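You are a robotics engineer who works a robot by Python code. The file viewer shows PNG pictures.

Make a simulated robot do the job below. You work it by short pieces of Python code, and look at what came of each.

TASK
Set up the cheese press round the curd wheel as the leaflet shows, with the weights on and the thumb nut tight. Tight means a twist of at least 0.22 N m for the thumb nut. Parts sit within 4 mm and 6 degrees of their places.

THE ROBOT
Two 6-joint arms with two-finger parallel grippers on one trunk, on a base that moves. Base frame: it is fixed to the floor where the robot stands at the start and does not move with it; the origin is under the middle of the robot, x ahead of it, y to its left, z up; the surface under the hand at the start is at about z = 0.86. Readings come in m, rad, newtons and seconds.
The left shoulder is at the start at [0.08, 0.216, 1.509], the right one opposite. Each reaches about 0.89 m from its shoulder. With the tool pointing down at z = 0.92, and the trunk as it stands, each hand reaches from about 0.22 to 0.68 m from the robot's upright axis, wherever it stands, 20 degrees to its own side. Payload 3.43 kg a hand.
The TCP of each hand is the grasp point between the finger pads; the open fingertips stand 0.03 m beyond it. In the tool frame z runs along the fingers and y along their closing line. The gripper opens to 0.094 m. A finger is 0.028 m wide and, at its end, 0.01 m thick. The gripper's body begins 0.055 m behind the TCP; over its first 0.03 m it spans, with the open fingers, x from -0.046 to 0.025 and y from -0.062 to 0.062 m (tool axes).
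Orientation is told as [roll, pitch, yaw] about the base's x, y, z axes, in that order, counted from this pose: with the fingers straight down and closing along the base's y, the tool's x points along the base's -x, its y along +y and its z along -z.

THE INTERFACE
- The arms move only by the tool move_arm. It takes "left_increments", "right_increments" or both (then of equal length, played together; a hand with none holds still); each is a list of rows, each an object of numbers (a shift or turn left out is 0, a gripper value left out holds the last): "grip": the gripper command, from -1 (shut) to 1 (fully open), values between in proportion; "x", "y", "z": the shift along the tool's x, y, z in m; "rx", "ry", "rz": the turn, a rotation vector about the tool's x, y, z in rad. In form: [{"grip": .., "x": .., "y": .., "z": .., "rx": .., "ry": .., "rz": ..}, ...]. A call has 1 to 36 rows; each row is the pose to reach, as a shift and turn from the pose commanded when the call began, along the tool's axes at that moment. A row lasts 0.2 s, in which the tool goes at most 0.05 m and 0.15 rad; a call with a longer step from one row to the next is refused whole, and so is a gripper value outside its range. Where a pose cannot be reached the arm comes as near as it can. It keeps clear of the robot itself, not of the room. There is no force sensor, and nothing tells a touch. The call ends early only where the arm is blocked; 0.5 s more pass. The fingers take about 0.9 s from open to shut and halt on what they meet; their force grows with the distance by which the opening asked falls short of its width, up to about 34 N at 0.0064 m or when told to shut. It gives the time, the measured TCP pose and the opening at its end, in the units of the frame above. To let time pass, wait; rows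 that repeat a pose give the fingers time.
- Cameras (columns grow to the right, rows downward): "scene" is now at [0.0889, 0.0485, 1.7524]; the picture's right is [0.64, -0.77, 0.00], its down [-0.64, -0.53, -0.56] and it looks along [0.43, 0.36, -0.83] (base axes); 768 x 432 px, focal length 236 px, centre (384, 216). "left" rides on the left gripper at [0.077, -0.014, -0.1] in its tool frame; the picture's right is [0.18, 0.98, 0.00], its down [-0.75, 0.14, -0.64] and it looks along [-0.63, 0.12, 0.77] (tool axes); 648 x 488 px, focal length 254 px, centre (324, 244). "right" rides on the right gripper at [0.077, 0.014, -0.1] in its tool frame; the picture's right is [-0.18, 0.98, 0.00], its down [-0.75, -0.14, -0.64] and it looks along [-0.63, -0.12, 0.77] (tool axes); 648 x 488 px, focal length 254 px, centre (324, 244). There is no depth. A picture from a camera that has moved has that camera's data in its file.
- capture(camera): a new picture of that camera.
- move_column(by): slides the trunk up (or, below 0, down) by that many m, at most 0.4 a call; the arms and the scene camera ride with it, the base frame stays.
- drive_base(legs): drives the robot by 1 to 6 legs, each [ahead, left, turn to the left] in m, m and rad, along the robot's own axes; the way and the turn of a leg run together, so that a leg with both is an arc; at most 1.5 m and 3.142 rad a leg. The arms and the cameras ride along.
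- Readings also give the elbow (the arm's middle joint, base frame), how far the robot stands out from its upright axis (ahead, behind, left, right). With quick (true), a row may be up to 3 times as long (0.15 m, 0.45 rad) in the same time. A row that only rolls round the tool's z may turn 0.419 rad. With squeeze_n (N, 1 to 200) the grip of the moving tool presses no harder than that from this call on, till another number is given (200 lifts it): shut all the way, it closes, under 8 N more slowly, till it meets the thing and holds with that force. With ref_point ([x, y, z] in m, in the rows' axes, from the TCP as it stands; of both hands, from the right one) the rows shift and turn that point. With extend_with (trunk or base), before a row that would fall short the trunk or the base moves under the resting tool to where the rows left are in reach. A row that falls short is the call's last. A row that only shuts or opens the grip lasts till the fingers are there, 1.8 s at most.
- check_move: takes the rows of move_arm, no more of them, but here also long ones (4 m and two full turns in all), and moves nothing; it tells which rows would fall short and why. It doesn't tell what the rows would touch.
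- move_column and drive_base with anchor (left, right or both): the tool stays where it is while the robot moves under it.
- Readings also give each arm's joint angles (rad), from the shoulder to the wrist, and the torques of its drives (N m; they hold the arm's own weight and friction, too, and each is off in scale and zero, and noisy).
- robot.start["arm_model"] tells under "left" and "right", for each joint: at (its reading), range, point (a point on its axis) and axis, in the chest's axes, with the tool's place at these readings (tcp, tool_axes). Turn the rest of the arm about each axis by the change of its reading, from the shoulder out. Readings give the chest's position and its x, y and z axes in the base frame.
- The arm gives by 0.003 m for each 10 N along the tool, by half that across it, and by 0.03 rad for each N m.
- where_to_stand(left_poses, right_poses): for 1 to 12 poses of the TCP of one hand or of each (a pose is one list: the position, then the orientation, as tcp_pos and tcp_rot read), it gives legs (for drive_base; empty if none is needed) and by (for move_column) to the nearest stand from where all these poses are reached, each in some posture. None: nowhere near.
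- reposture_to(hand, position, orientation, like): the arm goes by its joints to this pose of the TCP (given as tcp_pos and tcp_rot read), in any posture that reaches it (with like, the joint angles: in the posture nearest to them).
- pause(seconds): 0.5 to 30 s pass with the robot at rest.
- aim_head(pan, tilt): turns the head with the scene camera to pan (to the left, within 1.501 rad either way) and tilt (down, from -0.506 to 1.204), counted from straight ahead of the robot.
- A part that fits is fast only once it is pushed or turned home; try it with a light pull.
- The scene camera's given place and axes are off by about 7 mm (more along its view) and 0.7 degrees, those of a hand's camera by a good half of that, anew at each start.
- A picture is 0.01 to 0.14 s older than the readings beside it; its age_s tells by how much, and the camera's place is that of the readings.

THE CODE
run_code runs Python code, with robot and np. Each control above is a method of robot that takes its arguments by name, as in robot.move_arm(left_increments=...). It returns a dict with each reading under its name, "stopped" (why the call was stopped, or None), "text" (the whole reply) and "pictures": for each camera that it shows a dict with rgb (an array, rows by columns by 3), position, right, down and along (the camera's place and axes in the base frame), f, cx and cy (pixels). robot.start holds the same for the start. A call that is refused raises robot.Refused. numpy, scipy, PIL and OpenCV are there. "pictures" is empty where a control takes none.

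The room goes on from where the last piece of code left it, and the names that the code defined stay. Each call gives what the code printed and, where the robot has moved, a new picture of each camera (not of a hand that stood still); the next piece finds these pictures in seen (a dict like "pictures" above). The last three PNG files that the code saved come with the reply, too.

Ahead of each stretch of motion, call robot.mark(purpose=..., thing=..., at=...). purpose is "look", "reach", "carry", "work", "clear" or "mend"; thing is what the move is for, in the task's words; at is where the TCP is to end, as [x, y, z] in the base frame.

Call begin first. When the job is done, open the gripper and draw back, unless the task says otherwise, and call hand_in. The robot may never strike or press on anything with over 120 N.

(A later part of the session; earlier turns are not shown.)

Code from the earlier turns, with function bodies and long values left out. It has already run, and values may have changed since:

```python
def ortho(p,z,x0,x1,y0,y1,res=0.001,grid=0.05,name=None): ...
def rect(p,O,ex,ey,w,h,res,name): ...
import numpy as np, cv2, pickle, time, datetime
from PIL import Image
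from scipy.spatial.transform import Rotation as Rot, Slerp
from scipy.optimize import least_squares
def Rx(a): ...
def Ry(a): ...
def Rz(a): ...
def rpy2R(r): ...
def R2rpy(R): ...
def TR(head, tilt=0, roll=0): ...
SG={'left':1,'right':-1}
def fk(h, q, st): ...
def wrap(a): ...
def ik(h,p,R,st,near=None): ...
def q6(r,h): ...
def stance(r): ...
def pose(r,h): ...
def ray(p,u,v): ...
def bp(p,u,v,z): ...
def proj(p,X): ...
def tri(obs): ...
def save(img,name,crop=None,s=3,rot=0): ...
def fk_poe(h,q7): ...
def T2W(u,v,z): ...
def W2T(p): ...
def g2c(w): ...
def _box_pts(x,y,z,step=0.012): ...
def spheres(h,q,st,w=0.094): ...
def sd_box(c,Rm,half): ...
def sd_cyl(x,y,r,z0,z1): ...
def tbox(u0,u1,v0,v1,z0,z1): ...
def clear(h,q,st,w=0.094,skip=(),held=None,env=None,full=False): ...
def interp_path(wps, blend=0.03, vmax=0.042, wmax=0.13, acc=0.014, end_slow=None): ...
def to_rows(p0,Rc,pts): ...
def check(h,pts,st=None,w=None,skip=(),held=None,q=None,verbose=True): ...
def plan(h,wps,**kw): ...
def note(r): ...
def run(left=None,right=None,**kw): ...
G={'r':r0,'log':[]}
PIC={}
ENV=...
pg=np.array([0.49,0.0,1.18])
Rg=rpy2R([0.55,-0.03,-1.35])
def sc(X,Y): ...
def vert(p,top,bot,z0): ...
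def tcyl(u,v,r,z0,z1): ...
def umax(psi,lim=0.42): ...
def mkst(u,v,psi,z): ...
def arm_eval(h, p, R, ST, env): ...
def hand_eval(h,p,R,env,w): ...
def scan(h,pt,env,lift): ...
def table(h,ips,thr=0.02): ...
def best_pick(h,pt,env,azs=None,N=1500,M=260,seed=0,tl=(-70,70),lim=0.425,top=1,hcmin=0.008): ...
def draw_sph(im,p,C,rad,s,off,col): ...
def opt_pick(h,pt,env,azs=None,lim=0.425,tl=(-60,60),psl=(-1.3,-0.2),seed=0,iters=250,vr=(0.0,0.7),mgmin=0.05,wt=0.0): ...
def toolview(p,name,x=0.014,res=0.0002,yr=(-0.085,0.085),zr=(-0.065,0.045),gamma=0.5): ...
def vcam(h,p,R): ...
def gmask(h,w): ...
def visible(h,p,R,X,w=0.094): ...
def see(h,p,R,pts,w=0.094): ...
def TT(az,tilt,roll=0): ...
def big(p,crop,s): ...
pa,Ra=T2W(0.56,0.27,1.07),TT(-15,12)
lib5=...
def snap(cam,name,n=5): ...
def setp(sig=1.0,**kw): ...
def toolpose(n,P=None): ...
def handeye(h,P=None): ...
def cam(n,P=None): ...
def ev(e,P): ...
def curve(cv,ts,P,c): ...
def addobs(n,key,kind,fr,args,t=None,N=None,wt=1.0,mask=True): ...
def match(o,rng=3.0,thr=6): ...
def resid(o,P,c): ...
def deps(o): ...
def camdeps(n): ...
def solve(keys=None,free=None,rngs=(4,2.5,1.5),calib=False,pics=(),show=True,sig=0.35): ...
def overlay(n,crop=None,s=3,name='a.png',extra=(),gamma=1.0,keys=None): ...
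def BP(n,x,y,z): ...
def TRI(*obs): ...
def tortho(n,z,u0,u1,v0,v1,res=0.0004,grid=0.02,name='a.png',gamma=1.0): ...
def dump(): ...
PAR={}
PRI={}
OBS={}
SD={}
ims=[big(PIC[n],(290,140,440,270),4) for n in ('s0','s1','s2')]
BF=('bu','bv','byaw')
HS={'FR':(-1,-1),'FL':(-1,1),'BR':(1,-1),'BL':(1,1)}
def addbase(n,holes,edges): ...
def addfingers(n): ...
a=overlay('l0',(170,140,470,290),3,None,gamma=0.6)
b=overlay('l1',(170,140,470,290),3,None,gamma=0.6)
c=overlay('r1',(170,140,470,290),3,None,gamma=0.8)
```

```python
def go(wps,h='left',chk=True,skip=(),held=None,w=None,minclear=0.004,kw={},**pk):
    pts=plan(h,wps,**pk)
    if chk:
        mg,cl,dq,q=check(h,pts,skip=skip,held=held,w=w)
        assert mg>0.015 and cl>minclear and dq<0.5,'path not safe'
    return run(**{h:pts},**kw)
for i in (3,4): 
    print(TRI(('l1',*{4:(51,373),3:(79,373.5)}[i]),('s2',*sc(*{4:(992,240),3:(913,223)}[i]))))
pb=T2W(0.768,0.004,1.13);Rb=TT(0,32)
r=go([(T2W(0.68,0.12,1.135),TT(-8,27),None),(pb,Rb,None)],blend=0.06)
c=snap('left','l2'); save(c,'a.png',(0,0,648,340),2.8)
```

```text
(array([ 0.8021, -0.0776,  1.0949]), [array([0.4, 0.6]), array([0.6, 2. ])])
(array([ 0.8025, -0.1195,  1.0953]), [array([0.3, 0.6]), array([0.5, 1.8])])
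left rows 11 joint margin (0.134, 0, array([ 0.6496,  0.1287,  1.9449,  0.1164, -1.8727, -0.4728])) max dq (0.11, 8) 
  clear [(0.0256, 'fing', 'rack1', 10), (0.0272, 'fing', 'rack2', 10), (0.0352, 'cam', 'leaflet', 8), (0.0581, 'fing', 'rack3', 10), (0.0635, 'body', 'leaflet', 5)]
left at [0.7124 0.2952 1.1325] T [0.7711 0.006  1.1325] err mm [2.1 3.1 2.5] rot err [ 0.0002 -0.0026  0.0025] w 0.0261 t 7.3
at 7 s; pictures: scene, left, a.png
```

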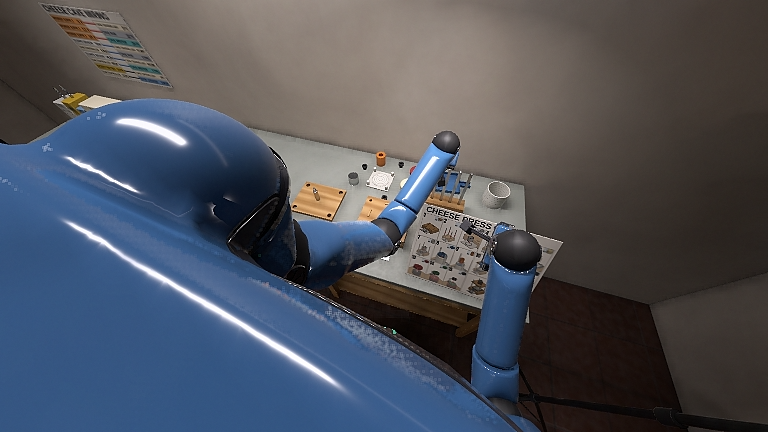

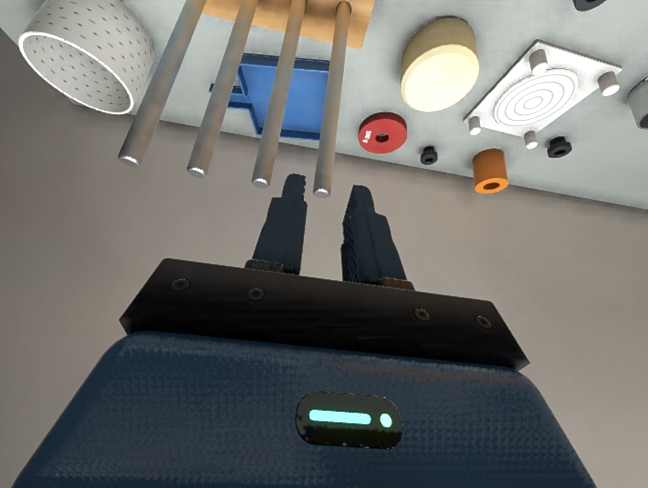

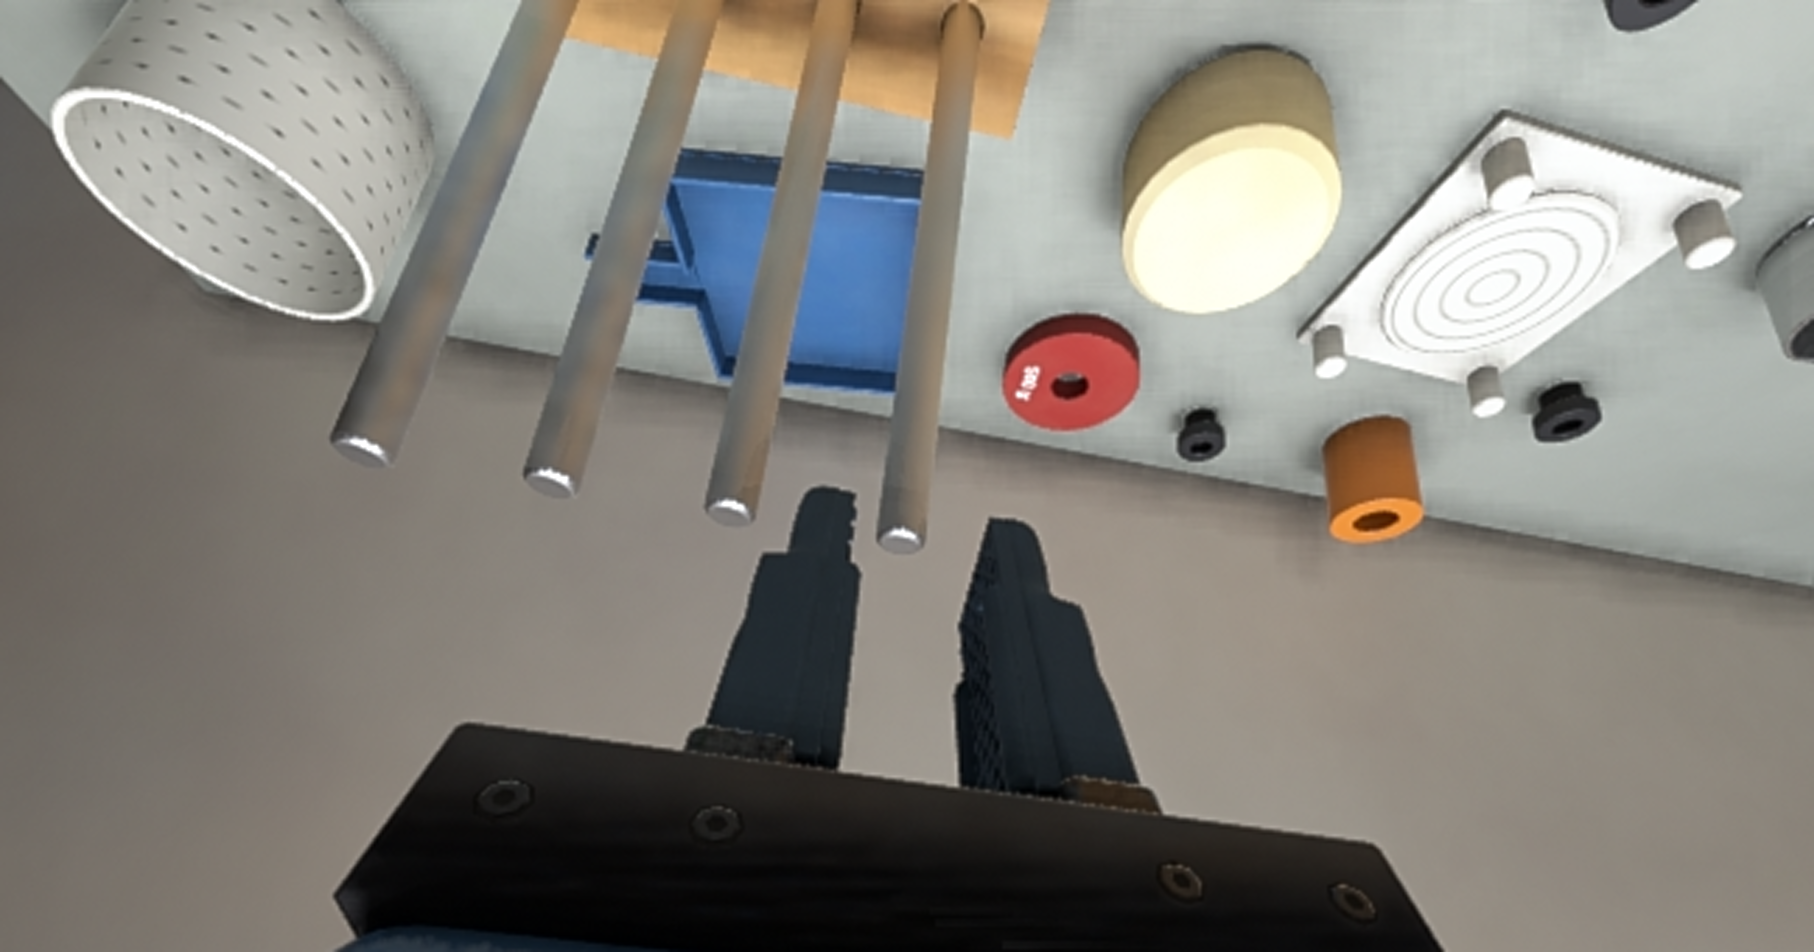

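```python
lib5=lib5.replace("""    elif fr[0]=='held':""","""    elif fr[0]=='pose': o=T2W(*[ev(x,P) for x in fr[1]]); A=Rz(TH)@Rot.from_rotvec([ev(x,P) for x in fr[2]]).as_matrix()
    elif fr[0]=='held':""")
open('lib5.py','w').write(lib5); exec(lib5)
k=2.8
tops={1:(901,539),2:(730,512),3:(550,481),4:(363,449)}; stp={1:(768,190),2:(838,207),3:(913,223),4:(992,240)}
for i in (3,4): print(i,TRI(('l1',*{4:(51,373),3:(79,373.5)}[i]),('l2',tops[i][0]/k,tops[i][1]/k)))
for i in tops: print(i,BP('l2',tops[i][0]/k,tops[i][1]/k,1.093))
print('rack hole1',TRI(('l1',529/k,720/k),('l2',962/k,22/k)))
for nm,uv,z in [('hoop',(212,205),0.935),('red',(1072,380),0.878),('curd',(1232,218),0.897),('spacer',(1375,520),0.918),('b2',(1201,442),0.878),('b1',(1567,420),0.878),('matc',(1497,287),0.867),('post',(1510,188),0.888),('post',(1711,250),0.888),('post',(1329,365),0.888),('post',(1489,404),0.888),('rackc',(1013,138),0.897)]: print(nm,BP('l2',uv[0]/k,uv[1]/k,z))
for nm,uv,z in [('hoop',(228,845),0.935),('green',(262,562),0.873),('nut',(405,525),0.868),('knob',(68,630),0.89),('foll',(97,597),0.868),('cup',(1168,722),0.903),('rk',(287,693),0.897),('rk',(546,682),0.897),('rk',(606,693),0.897),('rkb',(325,644),0.858)]: print(nm,BP('l1',uv[0]/k,uv[1]/k,z))
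print(TRI(('l1',228/k,845/k),('l2',212/k,205/k)))
```

```text
3 (array([ 0.7999, -0.0758,  1.0949]), [array([0.2, 0.4]), array([-0.1, -0.2])])
4 (array([ 0.7977, -0.1137,  1.0962]), [array([0.4, 0.6]), array([-0.1, -0.3])])
1 [0.8023 0.0047 1.093 ]
2 [ 0.8035 -0.0363  1.093 ]
3 [ 0.8035 -0.0774  1.093 ]
4 [ 0.8036 -0.1178  1.093 ]
rack hole1 (array([0.7972, 0.0034, 0.9078]), [array([0., 0.]), array([-0., -0.])])
hoop [ 0.9059 -0.2819  0.935 ]
red [0.9651 0.1039 0.878 ]
curd [0.8445 0.1257 0.897 ]
spacer [0.9848 0.3057 0.918 ]
b2 [0.9936 0.1988 0.878 ]
b1 [0.9221 0.3744 0.878 ]
matc [0.8679 0.2761 0.867 ]
post [0.8158 0.2234 0.888 ]
post [0.8196 0.3194 0.888 ]
post [0.9107 0.2206 0.888 ]
post [0.9135 0.3153 0.888 ]
rackc [0.8344 0.0308 0.897 ]
hoop [ 0.9165 -0.2938  0.935 ]
green [ 0.6932 -0.1134  0.873 ]
nut [ 0.6761 -0.0185  0.868 ]
knob [ 0.7251 -0.2569  0.89  ]
foll [ 0.7195 -0.2502  0.868 ]
cup [0.8141 0.3939 0.903 ]
rk [ 0.7795 -0.1545  0.897 ]
rk [0.7735 0.0224 0.897 ]
rk [0.7851 0.0554 0.897 ]
rkb [ 0.7765 -0.1497  0.858 ]
(array([ 0.8989, -0.2741,  0.942 ]), [array([-0.6, -0.7]), array([0.2, 0.3])])
at 7 s; pictures: none, as the robot has not moved
```

```python
def addcyl(n,key,u,v,r,z0,z1,top=(0,360),bot=None,sil=(0.1,0.9),fr=None,wt=1.0,sides=(1,-1)):
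    if top: addobs(n,key+'_top','arc',fr,(u,v,z1,r),top,wt=wt)
    if bot: addobs(n,key+'_bot','arc',fr,(u,v,z0,r),bot,wt=wt*0.3)
    if sil:
        for s in sides: addobs(n,key+'_s%d'%s,'sil',fr,(u,v,r,z0,z1,s),sil,wt=wt)
setp(0.01,rr=0.0056,rtop=1.095,kz=0.907,ku=0.798,kv=-0.057,kx=0.028,ky=0.087); setp(kyaw=(0.0,0.03))
for i,v in zip((1,2,3,4),(0.004,-0.036,-0.076,-0.115)):
    setp(0.01,**{'r%du'%i:0.799,'r%dv'%i:v}); setp(**{'r%da'%i:(0.,0.01),'r%db'%i:(0.,0.01)})
def rodfr(i): return ('pose',('r%du'%i,'r%dv'%i,'rtop'),('r%da'%i,'r%db'%i,0))
for i in (1,2,3,4):
    addcyl('l2','rod%d'%i,0,0,'rr',-0.17,0,top=None,sil=(0.05,0.95),fr=rodfr(i))
    addobs('l2','rod%dt'%i,'arc',rodfr(i),(0,0,0,'rr-0.0008'),(130,230),5)
for i in (3,4):
    addcyl('l1','rod%d'%i,0,0,'rr',-0.17,0,top=None,sil=(0.0,0.95) if i==4 else (0.5,0.95),fr=rodfr(i))
    addobs('l1','rod%dt'%i,'arc',rodfr(i),(0,0,0,'rr-0.0008'),(130,230),4)
KF=('ku','kv','kyaw')
addobs('l2','rackB','line',KF,('kx','-ky','kz','kx','ky','kz'),(0.3,0.97)); addobs('l2','rackL','line',KF,('-kx','ky','kz','kx','ky','kz'),(0.5,0.95))
addobs('l1','rackF','line',KF,('-kx','-ky','kz','-kx','ky','kz')); addobs('l1','rackL','line',KF,('-kx','ky','kz','kx','ky','kz'),(0.05,0.6)); addobs('l1','rackR','line',KF,('-kx','-ky','kz','kx','-ky','kz'),(0.05,0.5))
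addobs('l1','rackFb','line',KF,('-kx','-ky','tz','-kx','ky','tz'),wt=0.3); addobs('l1','rackv','line',KF,('-kx','-ky','tz','-kx','-ky','kz'))
setp(0.01,hu=0.899,hv=-0.274,hz=0.942,hR=0.046)
addcyl('l2','hoop','hu','hv','hR','tz','hz',top=(70,290),sil=(0.5,0.95)); addcyl('l1','hoop','hu','hv','hR','tz','hz',top=(100,200),sil=(0.1,0.9),sides=(-1,))
setp(0.01,redu=0.965,redv=0.104,redz=0.877,redr=0.034,wh=0.009, cuu=0.8435,cuv=0.125,cuz=0.898,cur=0.039, spu=0.983,spv=0.305,spz=0.92,spr=0.02,sph=0.01, gru=0.691,grv=-0.111,grz=0.874,grr=0.028,nu=0.675,nv=-0.018,nz=0.868,nr=0.021,nh=0.004, fu=0.719,fv=-0.249,fz=0.868,fr_=0.041,fkr=0.01,fkz=0.89,cpu=0.813,cpv=0.393,cpz=0.903,cpr=0.021)
addcyl('l2','red','redu','redv','redr','tz','redz',bot=(-70,70),sil=None); addobs('l2','redh','circ',None,('redu','redv','redz','wh'))
addcyl('l2','curd','cuu','cuv','cur','tz+0.004','cuz-0.004',top=(-80,80),sil=(0.1,0.9)); addobs('l2','curdt','arc',None,('cuu','cuv','cuz','cur-0.004'),(120,240))
addcyl('l2','spacer','spu','spv','spr','tz','spz',bot=(-70,70)); addobs('l2','spacerh','circ',None,('spu','spv','spz','sph'))
for n in ('l0','l1'):
    addcyl(n,'green','gru','grv','grr','tz','grz',bot=(-70,70),sil=None); addobs(n,'greenh','circ',None,('gru','grv','grz','wh'))
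addcyl('l1','nut','nu','nv','nr','tz','nz',bot=(-70,70),top=(80,280),sil=None); addobs('l1','nuth','circ',None,('nu','nv','nz','nh'))
addobs('l0','nuth','circ',None,('nu','nv','nz','nh'))
addcyl('l1','foll','fu','fv','fr_','tz','fz',bot=(-70,70),top=(80,280),sil=None); addcyl('l1','knob','fu','fv','fkr','fz','fkz')
addcyl('l1','cup','cpu','cpv','cpr','tz','cpz',bot=(-70,70),top=(80,280))
overlay('l2',(0,0,648,210),2.8,'a.png'); overlay('l1',(0,150,450,390),3.5,'b.png');
```

```text
at 7 s; pictures: a.png, b.png
```

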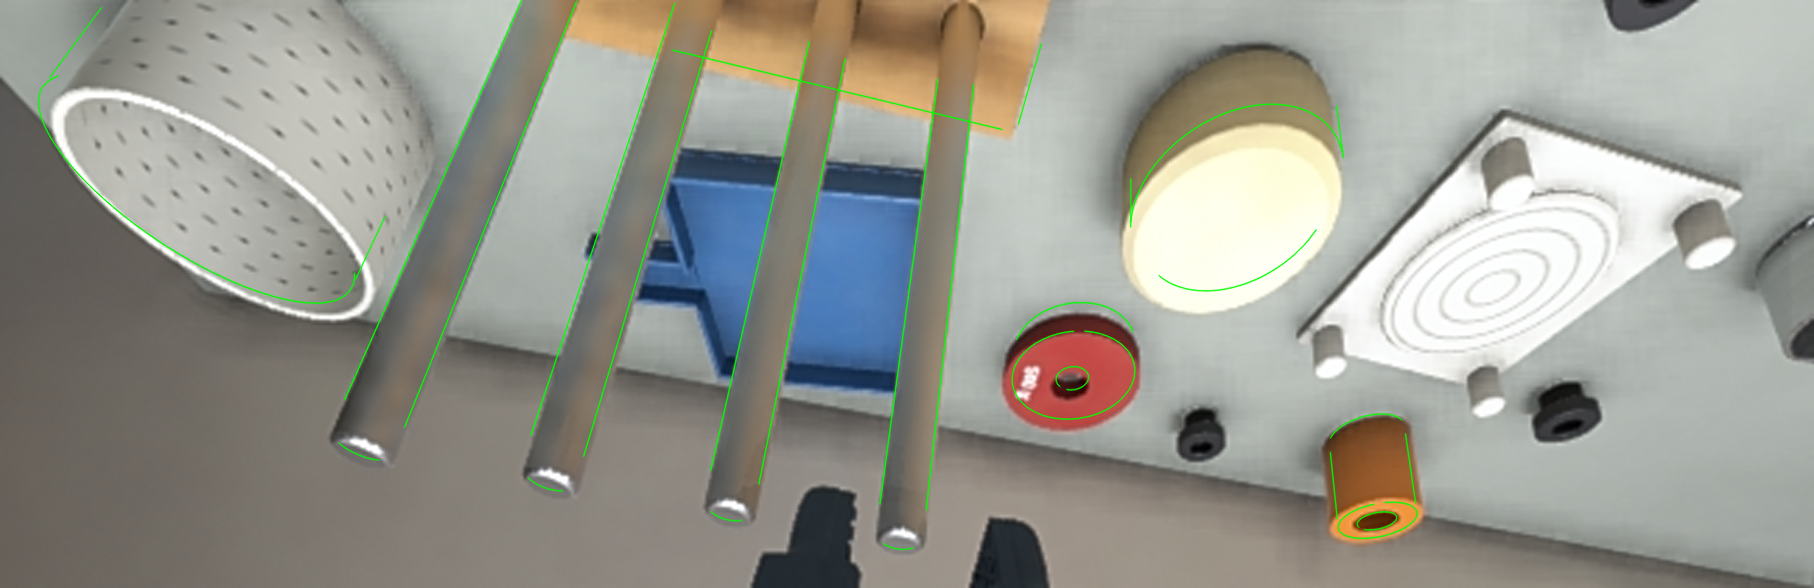

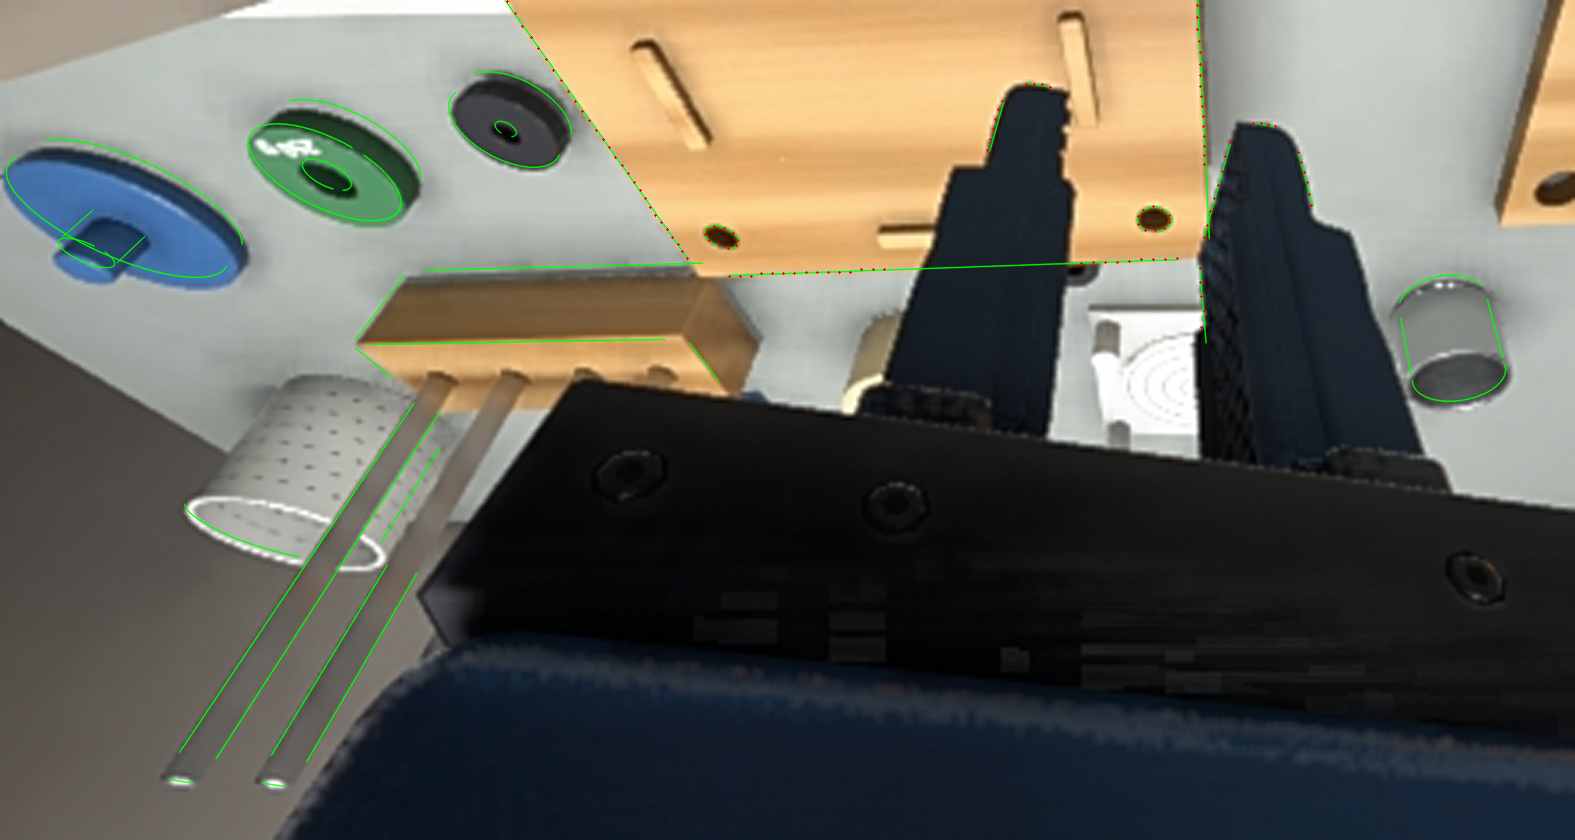

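```python
lib6=r'''
def clickfit(items,free,sc=1.0,off=(0,0)):
    # items: list of (pic, curve, [pixel points]) ; nearest-point fit of the free parameters
    def f(x):
        P=dict(PAR); P.update(zip(free,x)); out=[]
        for it in items:
            n,cv,pts=it[:3]; s,o=(it[3],it[4]) if len(it)>3 else (sc,off)
            c=cam(n,P); uv=proj(c,curve(cv,np.linspace(0,360,361) if cv[0] in('circ','arc') else np.linspace(-0.5,1.5,200),P,c))
            for q in np.array(pts,float)/s+o:
                i=min(np.argmin(((uv-q)**2).sum(1)),len(uv)-2); t=uv[i+1]-uv[i]; t/=np.linalg.norm(t); d=q-uv[i]; out.append(t[0]*d[1]-t[1]*d[0])
        return np.concatenate([out,[(xx-PRI[k][0])/PRI[k][1]*0.3 for k,xx in zip(free,x)]])
    r=least_squares(f,[PAR[k] for k in free],x_scale=0.001,diff_step=1e-5); PAR.update({k:float(v) for k,v in zip(free,r.x)})
    print({k:round(float(v),4) for k,v in zip(free,r.x)},'max res %.1f'%np.abs(r.fun).max())
def C(u,v,z,r,fr=None): return ('circ',fr,(u,v,z,r))
def addcyl(n,key,u,v,r,z0,z1,top=(0,360),bot=None,sil=(0.1,0.9),fr=None,wt=1.0,sides=(1,-1)):
    if top: addobs(n,key+'_top','arc',fr,(u,v,z1,r),top,wt=wt)
    if bot: addobs(n,key+'_bot','arc',fr,(u,v,z0,r),bot,wt=wt*0.3)
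    if sil:
        for s in sides: addobs(n,key+'_s%d'%s,'sil',fr,(u,v,r,z0,z1,s),sil,wt=wt)
def delobs(f):
    for k in [k for k in OBS if f(k)]: del OBS[k]
'''
open('lib6.py','w').write(lib6); exec(lib6)
PAR['tz']=0.861; PRI['tz']=(0.861,0.004)
A=(2.8,(0,0)); B=(3.5,(0,150))
clickfit([('l2',C('hu','hv','hz','hR'),[(51,120),(85,89),(200,121),(330,215),(375,290),(335,321),(200,281),(90,190)],*A),('l1',C('hu','hv','hz','hR'),[(184,510),(230,496),(386,556),(360,571),(260,556)],*B)],['hu','hv','hz','hR'])
clickfit([('l2',C('cuu','cuv','cuz-0.004','cur'),[(1122,240),(1180,152),(1270,123),(1341,185)],*A),('l2',C('cuu','cuv','cuz','cur-0.004'),[(1195,313),(1290,280)],*A),('l2',C('cuu','cuv','tz+0.003','cur'),[(1250,46),(1180,77),(1310,66)],*A)],['cuu','cuv','cuz','cur'])
clickfit([('l2',C('redu','redv','redz','redr'),[(1003,385),(1060,430),(1140,372),(1080,333)],*A),('l2',C('redu','redv','tz','redr'),[(1080,313)],*A)],['redu','redv','redz','redr'])
clickfit([('l1',C('fu','fv','fz','fr_'),[(6,180),(50,157),(150,188),(243,262),(205,288),(40,222)],*B),('l1',C('fu','fv','tz','fr_'),[(60,147),(190,198)],*B),('l1',C('fu','fv','fkz','fkr'),[(53,258),(80,247),(122,270),(100,284)],*B)],['fu','fv','fz','fr_','fkz','fkr'])
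clickfit([('l1',C('gru','grv','grz','grr'),[(248,147),(285,126),(407,198),(372,226),(290,198)],*B),('l1',C('gru','grv','tz','grr'),[(310,108),(400,148)],*B)],['gru','grv','grz','grr'])
clickfit([('l1',C('cpu','cpv','cpz','cpr'),[(1409,385),(1455,409),(1510,375),(1462,350)],*B),('l1',C('cpu','cpv','tz','cpr'),[(1450,280),(1394,318)],*B)],['cpu','cpv','cpz','cpr'])
PAR.update(spr=0.0215,rr=0.006,ku=0.8,kv=-0.056,ky=0.086,wh=0.0105)
solve(lambda k:not k[1].startswith(('f','base','hole')) or k[1].startswith('foll'),rngs=(3,2),free=[k for k in PAR if k not in ('tz',) and not k.startswith(('left','right','scene','l0_','l1_','l2_','r1_','f_','b','hx','hy','hr'))])
addfingers('l2')
solve(calib=True,rngs=(2.5,2,1.5))
overlay('l2',(0,0,648,210),2.8,'a.png'); overlay('l1',(0,150,450,390),3.5,'b.png');
```

```text
{'hu': 0.9021, 'hv': -0.2685, 'hz': 0.9463, 'hR': 0.0482} max res 1.4
{'cuu': 0.8448, 'cuv': 0.1225, 'cuz': 0.909, 'cur': 0.0402} max res 0.7
{'redu': 0.9731, 'redv': 0.1058, 'redz': 0.8747, 'redr': 0.0388} max res 0.2
{'fu': 0.725, 'fv': -0.2525, 'fz': 0.8665, 'fr_': 0.0448, 'fkz': 0.8922, 'fkr': 0.0145} max res 0.6
{'gru': 0.6936, 'grv': -0.1112, 'grz': 0.8742, 'grr': 0.0297} max res 0.4
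{'cpu': 0.8149, 'cpv': 0.3931, 'cpz': 0.9043, 'cpr': 0.0233} max res 0.5
edges 1084 median |res| px 0.14 bad: []
cpr=0.0245(0.9)  cpu=0.8155(1.4)  cpv=0.3929(0.6)  cpz=0.9027(1.3)  cur=0.0411(1.1)  cuu=0.8506(5.3)  cuv=0.1267(3.6)  cuz=0.9007(7.6)  fkr=0.0108(0.1)  fkz=0.8963(0.5)  fr_=0.0436(0.4)  fu=0.7231(0.4)  fv=-0.2495(0.9)  fz=0.8711(0.7)  grr=0.0292(0.2)  gru=0.6941(0.3)  grv=-0.1126(0.4)  grz=0.8742(0.3)  hR=0.0473(0.1)  hu=0.9004(0.6)  hv=-0.2670(0.6)  hz=0.9476(0.4)  ku=0.7993(0.3)  kv=-0.0564(0.3)  kx=0.0305(0.1)  ky=0.0853(0.3)  kyaw=0.0130(2.6)  kz=0.9065(0.3)  nh=0.0045(0.2)  nr=0.0199(0.2)  nu=0.6750(0.3)  nv=-0.0158(0.5)  nz=0.8720(0.4)  r1a=-0.0019(1.5)  r1b=0.0053(9.0)  r1u=0.8002(0.8)  r1v=0.0043(0.1)  r2a=-0.0010(2.1)  r2b=0.0056(8.8)  r2u=0.8005(0.8)  r2v=-0.0357(0.2)  r3a=0.0011(3.9)  r3b=0.0056(8.2)  r3u=0.8011(0.8)  r3v=-0.0760(0.4)  r4a=-0.0065(4.4)  r4b=-0.0060(5.6)  r4u=0.7950(0.7)  r4v=-0.1115(0.5)  redr=0.0387(0.3)  redu=0.9733(0.6)  redv=0.1057(0.3)  redz=0.8749(0.6)  rr=0.0058(0.0)  rtop=1.0957(0.4)  sph=0.0113(0.2)  spr=0.0234(0.1)  spu=0.9839(0.5)  spv=0.3050(0.5)  spz=0.9198(0.5)  wh=0.0103(0.1)
edges 1629 median |res| px 0.13 bad: [(('l1', 'basevFL'), 7, 1.3)]
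bu=0.6233(0.6)  bv=0.1721(0.5)  bx=0.0894(0.3)  by=0.1048(0.3)  byaw=0.0142(1.3)  bz=0.9190(0.8)  cpr=0.0240(1.1)  cpu=0.8152(1.9)  cpv=0.3936(0.9)  cpz=0.9025(1.7)  cur=0.0411(1.1)  cuu=0.8498(5.3)  cuv=0.1262(3.6)  cuz=0.9008(7.6)  f_i=0.0010(0.1)  f_t=0.0105(0.1)  f_x=0.0138(0.1)  f_z=0.0298(0.4)  fkr=0.0108(0.1)  fkz=0.8959(1.0)  fr_=0.0437(0.5)  fu=0.7228(1.2)  fv=-0.2507(1.9)  fz=0.8706(1.2)  grr=0.0291(0.2)  gru=0.6936(1.0)  grv=-0.1131(1.3)  grz=0.8743(1.0)  hR=0.0475(0.4)  hr=0.0063(0.1)  hu=0.8999(2.2)  hv=-0.2681(2.1)  hx=0.0676(0.2)  hy=0.0849(0.3)  hz=0.9473(1.7)  ku=0.7990(0.8)  kv=-0.0569(0.8)  kx=0.0302(0.4)  ky=0.0855(0.4)  kyaw=0.0123(3.1)  kz=0.9061(0.8)  left0=-0.0019(0.2)  left1=0.0012(0.2)  left2=-0.0056(0.5)  left3=0.0134(1.3)  left4=0.0093(1.2)  left5=0.0030(1.3)  nh=0.0046(0.2)  nr=0.0199(0.2)  nu=0.6715(0.8)  nv=-0.0118(1.0)  nz=0.8755(1.0)  r1a=-0.0026(2.0)  r1b=0.0044(9.0)  r1u=0.8007(1.7)  r1v=0.0043(0.5)  r2a=-0.0025(2.5)  r2b=0.0053(8.8)  r2u=0.8010(1.7)  r2v=-0.0361(0.6)  r3a=-0.0001(4.1)  r3b=0.0067(8.2)  r3u=0.8016(1.8)  r3v=-0.0767(1.0)  r4a=-0.0081(4.7)  r4b=-0.0045(5.8)  r4u=0.7958(1.8)  r4v=-0.1127(1.4)  redr=0.0386(0.3)  redu=0.9727(1.3)  redv=0.1052(0.8)  redz=0.8744(1.1)  right0=-0.0023(0.7)  right1=0.0023(0.8)  right2=0.0066(0.7)  right3=-0.0037(4.6)  right4=-0.0034(6.1)  right5=-0.0054(3.1)  rr=0.0059(0.1)  rtop=1.0953(1.1)  sph=0.0113(0.3)  spr=0.0234(0.1)  spu=0.9834(1.4)  spv=0.3045(1.4)  spz=0.9193(1.0)  tz=0.8604(1.0)  wh=0.0103(0.1)
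at 7 s; pictures: a.png, b.png
```

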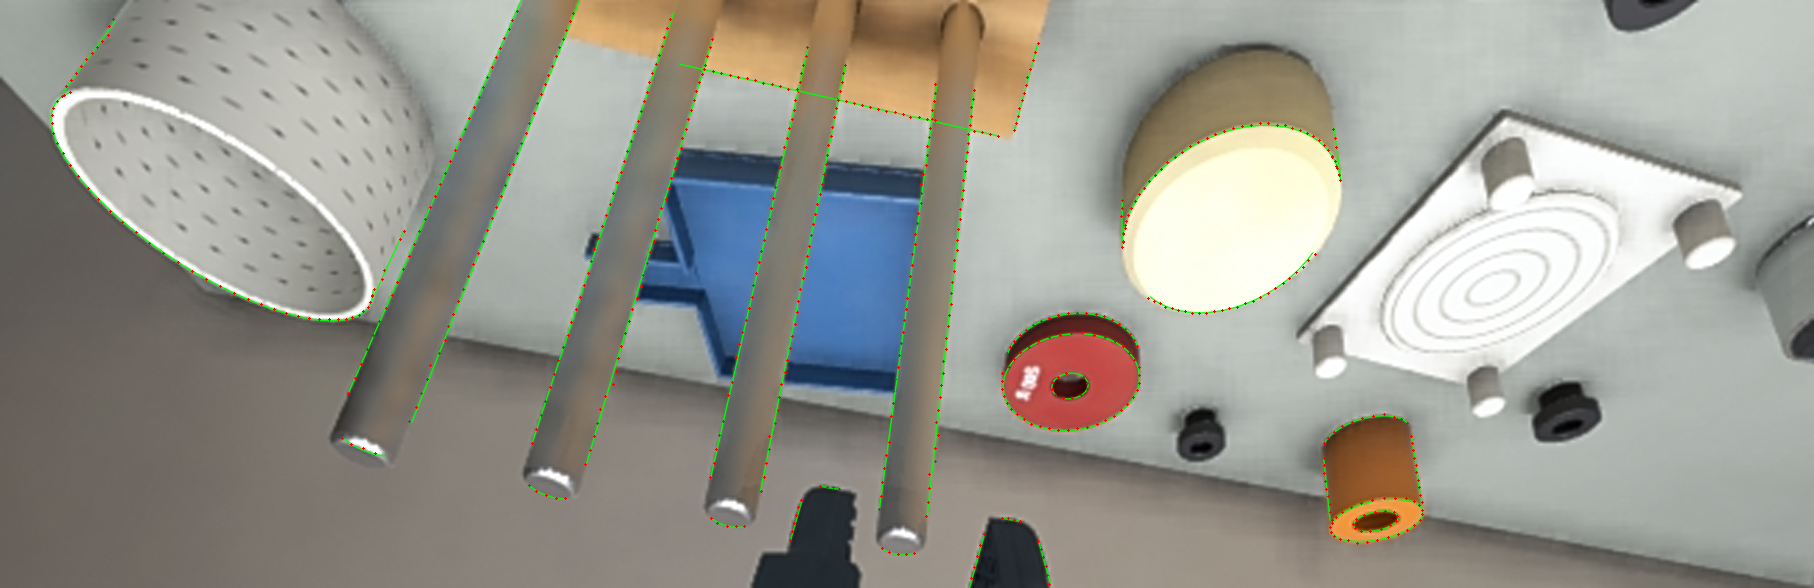

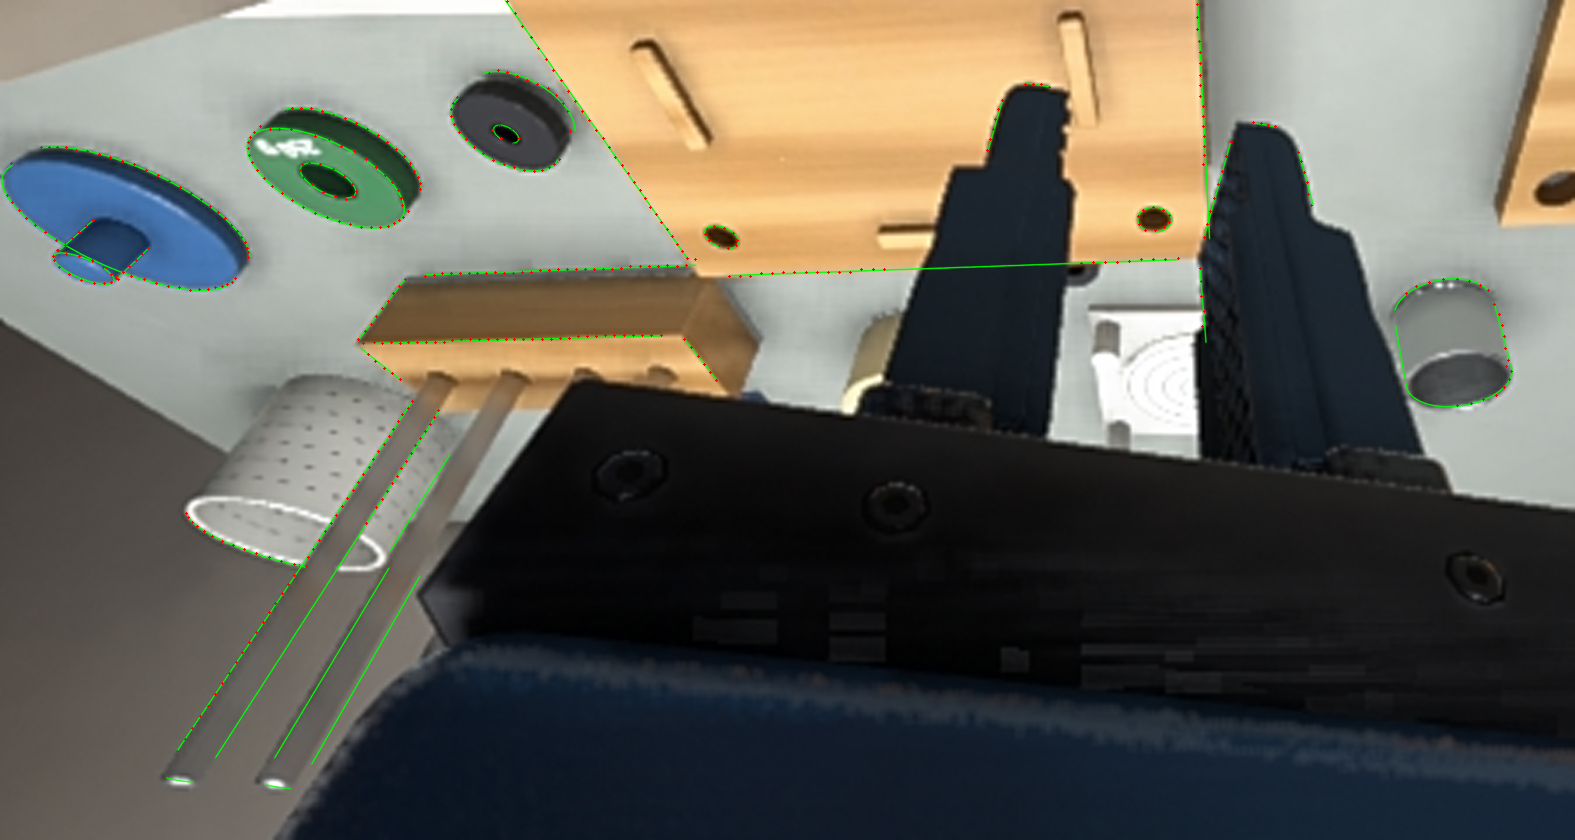

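```python
delobs(lambda k:k==('l0','nuth') or k==('l1','basevFL') or k==('l1','rod3t') or k==('l1','rod4t'))
PAR.update(r4u=0.8005,r4v=-0.116)
for i in (1,2,3,4): PRI['r%da'%i]=(0,0.004);PRI['r%db'%i]=(0,0.004)
PRI['rr']=(0.006,0.00005)
addobs('l2','curd_bot','arc',None,('cuu','cuv','tz+0.003','cur'),(-60,60),wt=0.3)
PAR.update(cuu=0.8448,cuv=0.1225,cuz=0.909,cur=0.0402)
solve(calib=True,rngs=(2,1.5),show=False)
print({k:round(PAR[k],4) for k in PAR if k.startswith(('l0_','l1_','l2_','left','r1','r2','r3','r4','rtop','b','cu','n','tz'))})
c=PIC['l2']; p,R=c['tcp']; print(R.T@(c['position']-p))
old=G['r']; r=note(robot.pause(seconds=0.5))
for k in ('left_tcp_pos','left_tcp_rot','left_joint angles','left_joint torques'): print(old[k],r[k])
```

```text
{'left0': -0.0019, 'left1': 0.0008, 'left2': -0.0058, 'left3': 0.0111, 'left4': 0.0096, 'left5': 0.0016, 'bu': 0.6237, 'bv': 0.1725, 'bz': 0.9188, 'bx': 0.0895, 'by': 0.1046, 'byaw': 0.0156, 'tz': 0.8597, 'l1_0': 0.0001, 'l1_1': 0.0007, 'l1_2': -0.0, 'l1_3': -0.0001, 'l1_4': 0.0003, 'l1_5': -0.0001, 'l0_0': 0.0, 'l0_1': -0.0002, 'l0_2': -0.0, 'l0_3': 0.0003, 'l0_4': -0.0001, 'l0_5': 0.0003, 'r1_0': -0.0, 'r1_1': -0.0, 'r1_2': 0.0, 'r1_3': -0.0, 'r1_4': 0.0, 'r1_5': -0.0, 'rtop': 1.096, 'r1u': 0.7992, 'r1v': 0.004, 'r1a': -0.0007, 'r1b': -0.0001, 'r2u': 0.7996, 'r2v': -0.036, 'r2a': -0.0017, 'r2b': 0.0001, 'r3u': 0.8001, 'r3v': -0.0762, 'r3a': -0.0014, 'r3b': 0.0008, 'r4u': 0.8004, 'r4v': -0.1163, 'r4a': -0.0015, 'r4b': 0.001, 'l2_0': -0.0002, 'l2_1': -0.0004, 'l2_2': 0.0, 'l2_3': -0.0, 'l2_4': 0.0002, 'l2_5': 0.0003, 'cuu': 0.8448, 'cuv': 0.1236, 'cuz': 0.9073, 'cur': 0.0403, 'nu': 0.6726, 'nv': -0.0118, 'nz': 0.8744, 'nr': 0.02, 'nh': 0.0047}
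[ 0.0792 -0.0143 -0.0999]
[0.7124, 0.2952, 1.1325] [0.7123, 0.2953, 1.1324]
[-0.001, -0.561, 0.388] [0.0, -0.561, 0.388]
[0.072, 0.56, 0.0, 1.395, -0.169, -1.421, 0.298] [0.072, 0.56, 0.0, 1.396, -0.169, -1.419, 0.297]
[-0.79, 16.01, 0.37, 7.08, -0.03, 0.31, 0.03] [-0.19, 16.37, 0.28, 6.69, -0.11, 0.38, 0.06]
at 8 s; pictures: scene
```

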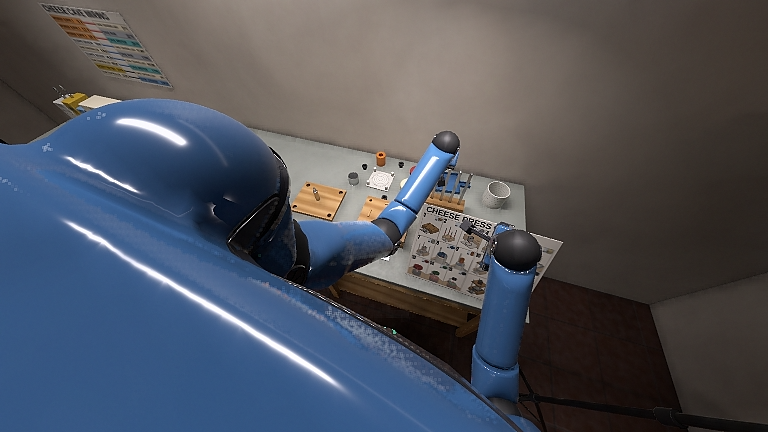

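```python
lib7=r'''
def run(left=None,right=None,ref='meas',**kw):
    n=max(len(left or []),len(right or [])); pl={h:(x+[x[-1]]*(n-len(x))) for h,x in (('left',left),('right',right)) if x}
    rf={h:(pose(G['r'],h) if ref=='meas' else G['cmd'][h]) for h in pl}
    k=int(np.ceil(n/36)); cuts=np.linspace(0,n,k+1).astype(int)
    for a,b in zip(cuts[:-1],cuts[1:]):
        rows={h:to_rows(*rf[h],pl[h][a:b]) for h in pl}
        r=note(robot.move_arm(**{h+'_increments':rows[h] for h in pl},**kw))
        for h in pl:
            p,R=G['cmd'][h]; w=rows[h][-1]; G['cmd'][h]=(p+R@[w['x'],w['y'],w['z']],R@Rot.from_rotvec([w['rx'],w['ry'],w['rz']]).as_matrix())
        if r.get('stopped'): break
        rf={h:pl[h][b-1][:2] for h in pl}
    for h in pl:
        p,R=pose(r,h); pc,Rc=G['cmd'][h]; G['err'].append((h,r['t'],p,pc,R,Rc,q6(r,h)))
        print(h,'T',W2T(p),'vs aim mm',np.round(W2T(p-pl[h][-1][0])*1000,1),'vs cmd',np.round(W2T(p-pc)*1000,1),'rot mrad',np.round(W2T(Rot.from_matrix(R@pl[h][-1][1].T).as_rotvec())*1000,1),'w',r[h+'_gripper_width'],'chest z',r['chest position'][2],'t',r['t'])
    return r
def plan(h,wps,ref='meas',**kw):
    p,R=pose(G['r'],h) if ref=='meas' else G['cmd'][h]
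    return interp_path([(p,R,None)]+[(np.array(w[0],float),)+tuple(w[1:]) for w in wps],**kw)
def go(wps,h='left',chk=True,skip=(),held=None,w=None,minclear=0.004,kw={},ref='meas',grip=None,dry=False,**pk):
    pts=plan(h,wps,ref,**pk)
    if chk:
        mg,cl,dq,q=check(h,pts,skip=skip,held=held,w=w)
        if dry: return pts
        assert mg>0.015 and cl>minclear and dq<0.5,'path not safe'
    if grip is not None: pts=pts+[(pts[-1][0],pts[-1][1],grip)]
    return run(**{h:pts},ref=ref,**kw)
def grip(g,h='left',**kw):
    r=note(robot.move_arm(**{h+'_increments':[dict(grip=float(g))]},**kw)); p,R=pose(r,h); print('width',r[h+'_gripper_width'],'T',W2T(p)); return r
def onbase(x,y): return np.array([PAR['bu'],PAR['bv']])+Rz(PAR['byaw'])[:2,:2]@[x,y]
def hole(k): return onbase(HS[k][0]*PAR['hx'],HS[k][1]*PAR['hy'])
def cylpts(c,r,z0,z1,h='left',pz=None):
    # points of an upright cylinder (table coordinates) in the tool frame of the present (or given) pose
    p,R=pz or pose(G['r'],h); th=np.linspace(0,2*np.pi,max(6,int(r*600)),endpoint=False)
    X=np.array([T2W(c[0]+r*np.cos(t),c[1]+r*np.sin(t),z) for t in th for z in np.linspace(z0,z1,max(2,int((z1-z0)/0.012)+1))]); return (X-p)@R
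def here(h='left'): return W2T(pose(G['r'],h)[0])
'''
open('lib7.py','w').write(lib7); exec(lib7)
G['err']=[]
L=G['log']; m1=pose(L[1],'left'); 
G['cmd']={'left':(pb+(pa-m1[0]),Rb@m1[1].T@Ra),'right':(pg,Rg)}
ENV['base']=tbox(0.534,0.714,0.067,0.278,0.86,0.919); ENV['cleats']=tbox(0.552,0.70,0.10,0.245,0.86,0.925); ENV['rack']=tbox(0.768,0.83,-0.143,0.03,0.86,0.907)
for i in (1,2,3,4): ENV['rack%d'%i]=tcyl(PAR['r%du'%i],PAR['r%dv'%i],0.006,0.87,1.096)
ENV['plate']=tbox(0.56,0.745,0.40,0.62,0.86,0.875); ENV['pin']=tcyl(0.652,0.507,0.01,0.86,0.96)
ENV['curd']=tcyl(0.845,0.1236,0.041,0.86,0.908); ENV['hoop']=tcyl(0.90,-0.268,0.048,0.86,0.948)
RR=TT(0,32); ZG=1.075
pgr=T2W(PAR['r1u'],PAR['r1v'],ZG)
robot.mark(purpose='reach',thing='first rod',at=pgr.tolist())
del ENV['rack1']
r=go([(pgr,RR,None)],vmax=0.02,acc=0.008,grip=-1,minclear=0.002)
assert 0.007<r['left_gripper_width']<0.014
snap('left','l3')
HELD=cylpts((PAR['r1u'],PAR['r1v']),0.006,0.862,1.096); p=here(); hb=hole('BR'); print(hb)
robot.mark(purpose='carry',thing='first rod',at=T2W(*hb,1.09).tolist())
r=go([(T2W(p[0],p[1],ZG+0.05),RR,None,0.02),(T2W(p[0],p[1],ZG+0.085),RR,None),(T2W(0.74,0.06,ZG+0.088),RR,None),(T2W(*hb,ZG+0.075),RR,None)],held=HELD,skip=(('held','rack'),('held','table')),blend=0.02,vmax=0.035,acc=0.01,minclear=0.002)
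c=snap('left','l4'); save(c,'a.png',(200,0,460,260),4)
```

```text
left rows 5 joint margin (0.617, 0, array([ 0.0735,  0.5661,  1.36  , -0.1678, -1.3904,  0.2989])) max dq (0.08, 2) 
  clear [(0.0051, 'fing', 'rack2', 4), (0.0344, 'body', 'rack2', 4), (0.0382, 'body', 'rack3', 4), (0.0406, 'cam', 'leaflet', 1), (0.0452, 'fing', 'rack3', 4)]
left T [0.7986 0.003  1.073 ] vs aim mm [-0.6 -1.  -2. ] vs cmd [-0.3  0.1  0.2] rot mrad [ 0.8 -0.5 -1.5] w 0.0153 chest z 1.5082 t 10.1
Traceback (most recent call last):
  File "code30", line 51, in <module>
    assert 0.007<r['left_gripper_width']<0.014
           ^^^^^^^^^^^^^^^^^^^^^^^^^^^^^^^^^^^
AssertionError
at 10 s; pictures: scene, left
```

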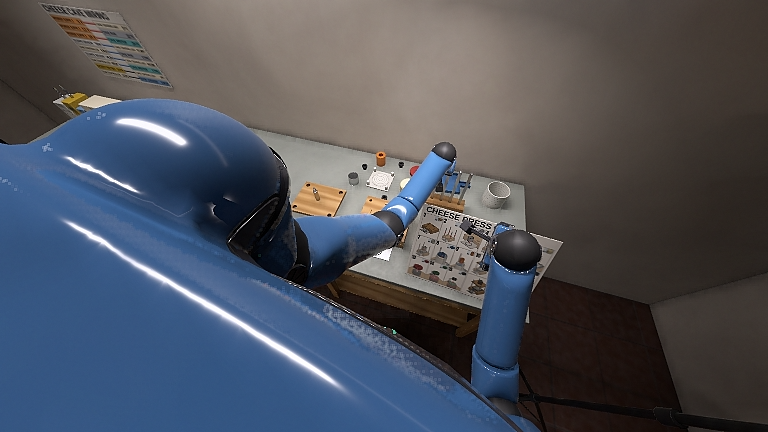

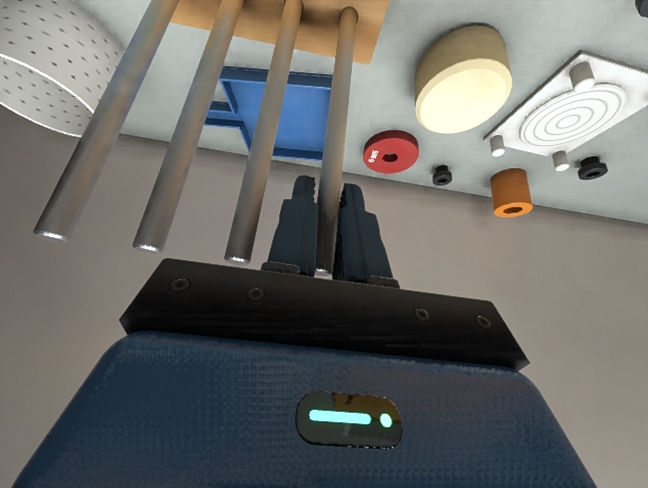

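```python
print(G['r']['text'][:300])
r=grip(-1); c=snap('left','l3'); save(c,'a.png',(240,150,420,300),6)
```

```text
t: 10.1
left_tcp_pos: [0.739, 0.3027, 1.073]
left_tcp_rot: [0.001, -0.559, 0.383]
left_gripper_width: 0.0153
left_joint angles: [0.084, 0.62, 0.0, 1.107, -0.169, -1.192, 0.318]
left_joint torques: [-0.79, 17.37, 0.19, 6.74, -0.1, 0.33, 0.03]
left_elbow: [0.3194, 0.2353, 1.2339]
right_tcp_pos: [0.490
width 0.0153 T [0.7985 0.003  1.073 ]
at 10 s; pictures: scene, a.png
```

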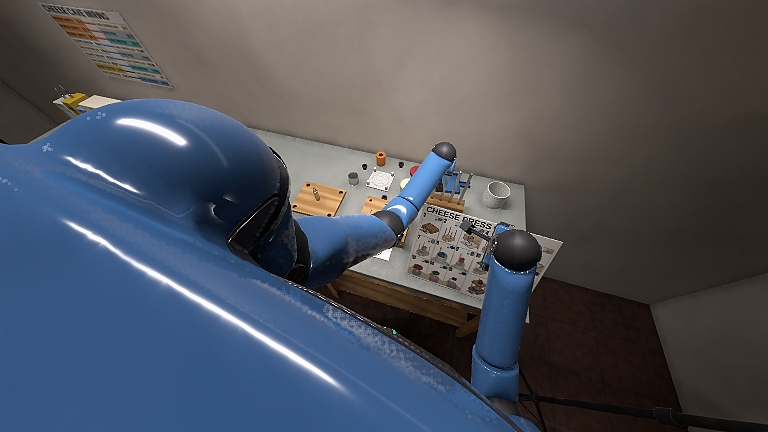

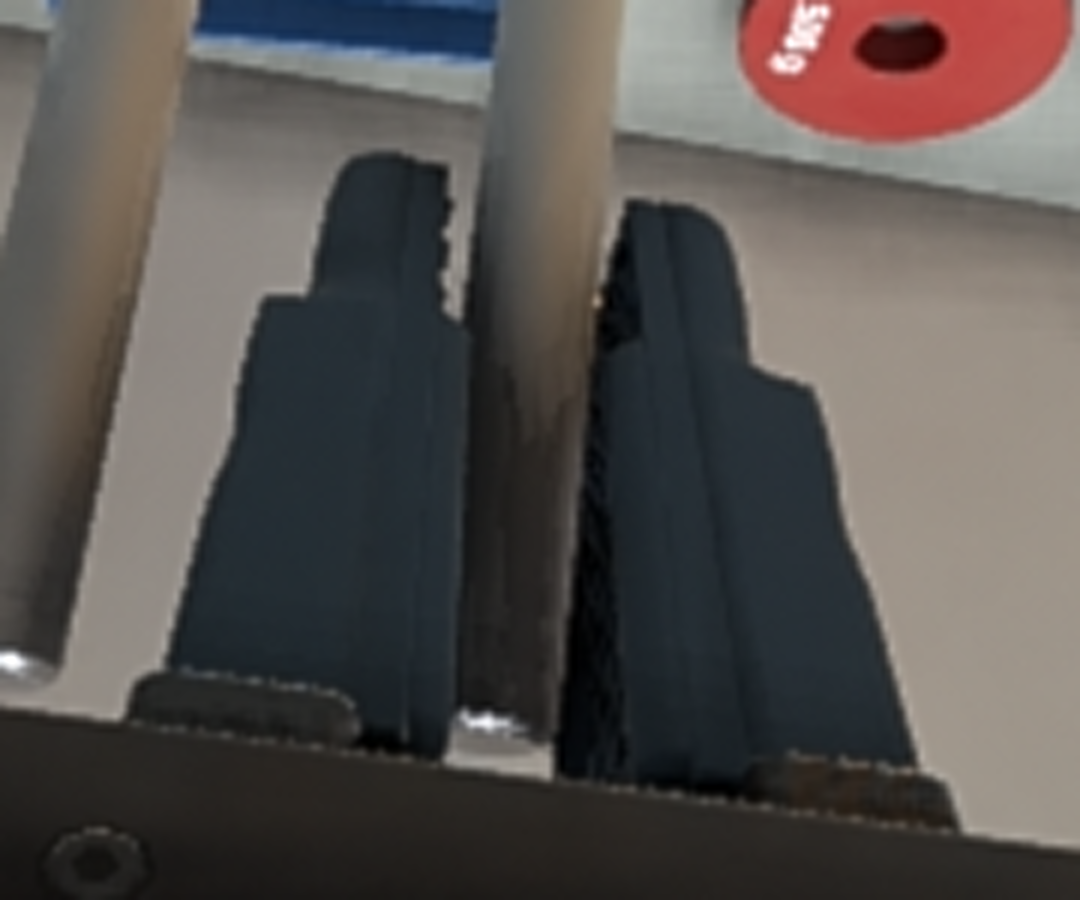

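```python
lib7=lib7.replace("ref='meas'","ref='cmd'"); open('lib7.py','w').write(lib7); exec(lib7)
for i in (2,3,4):
    addcyl('l3','rod%d'%i,0,0,'rr',-0.17,0,top=None,sil=(0.05,0.95),fr=rodfr(i))
addcyl('l3','red','redu','redv','redr','tz','redz',bot=(-70,70),sil=None); addobs('l3','redh','circ',None,('redu','redv','redz','wh'))
addcyl('l3','curd','cuu','cuv','cur','tz+0.004','cuz-0.004',top=(-80,80),sil=(0.1,0.9)); addobs('l3','curdt','arc',None,('cuu','cuv','cuz','cur-0.004'),(120,240))
addcyl('l3','spacer','spu','spv','spr','tz','spz',bot=(-70,70)); addobs('l3','spacerh','circ',None,('spu','spv','spz','sph'))
addobs('l3','rackB','line',KF,('kx','-ky','kz','kx','ky','kz'),(0.3,0.97)); addobs('l3','rackL','line',KF,('-kx','ky','kz','kx','ky','kz'),(0.3,0.95))
addcyl('l3','hoop','hu','hv','hR','tz','hz',top=(110,210),sil=None)
solve(calib=True,rngs=(2.5,1.5),show=False)
def pr(*pre): print('  '.join('%s=%.4f(%.1f)'%(k,PAR[k],SD.get(k,0)*1000) for k in PAR if k.startswith(pre)))
pr('l3_','left','r1u','r1v','r2','r3','r4','rtop','b','cu','tz','hx','hy')
ZG=1.089
pgr=T2W(PAR['r1u'],PAR['r1v'],ZG); robot.mark(purpose='mend',thing='first rod',at=pgr.tolist())
pc,Rc=G['cmd']['left']
pts=[(pc,Rc,g2c(0.026))]+plan('left',[(pgr,RR,g2c(0.026))],vmax=0.02,acc=0.008)+[(pgr,RR,-1)]
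r=run(left=pts); c=snap('left','l4'); save(c,'a.png',(240,150,420,300),5)
```

```text
left0=-0.0019(0.2)  left1=0.0009(0.2)  left2=-0.0058(0.5)  left3=0.0113(1.2)  left4=0.0097(1.1)  left5=0.0017(1.1)  bu=0.6237(0.6)  bv=0.1724(0.5)  bz=0.9186(0.8)  hx=0.0677(0.2)  hy=0.0849(0.3)  bx=0.0895(0.3)  by=0.1047(0.3)  byaw=0.0155(1.2)  tz=0.8595(0.9)  rtop=1.0958(0.7)  r1u=0.7993(1.0)  r1v=0.0039(0.4)  r2u=0.7996(1.0)  r2v=-0.0362(0.4)  r2a=-0.0019(1.4)  r2b=0.0013(3.7)  r3u=0.8002(1.0)  r3v=-0.0765(0.6)  r3a=-0.0013(2.0)  r3b=0.0021(3.2)  r4u=0.8006(1.0)  r4v=-0.1168(0.8)  r4a=-0.0024(2.4)  r4b=0.0007(2.8)  cuu=0.8438(0.8)  cuv=0.1231(0.6)  cuz=0.9080(0.9)  cur=0.0401(0.2)  l3_0=0.0001(0.4)  l3_1=0.0003(0.3)  l3_2=0.0001(0.3)  l3_3=-0.0001(0.7)  l3_4=-0.0006(0.8)  l3_5=-0.0009(0.7)
left T [0.7989 0.0044 1.0888] vs aim mm [-0.4  0.5 -0.2] vs cmd [-0.4  0.5 -0.2] rot mrad [-1.7 -2.5 -2.1] w 0.0115 chest z 1.5082 t 12.5
at 13 s; pictures: scene, left, a.png
```

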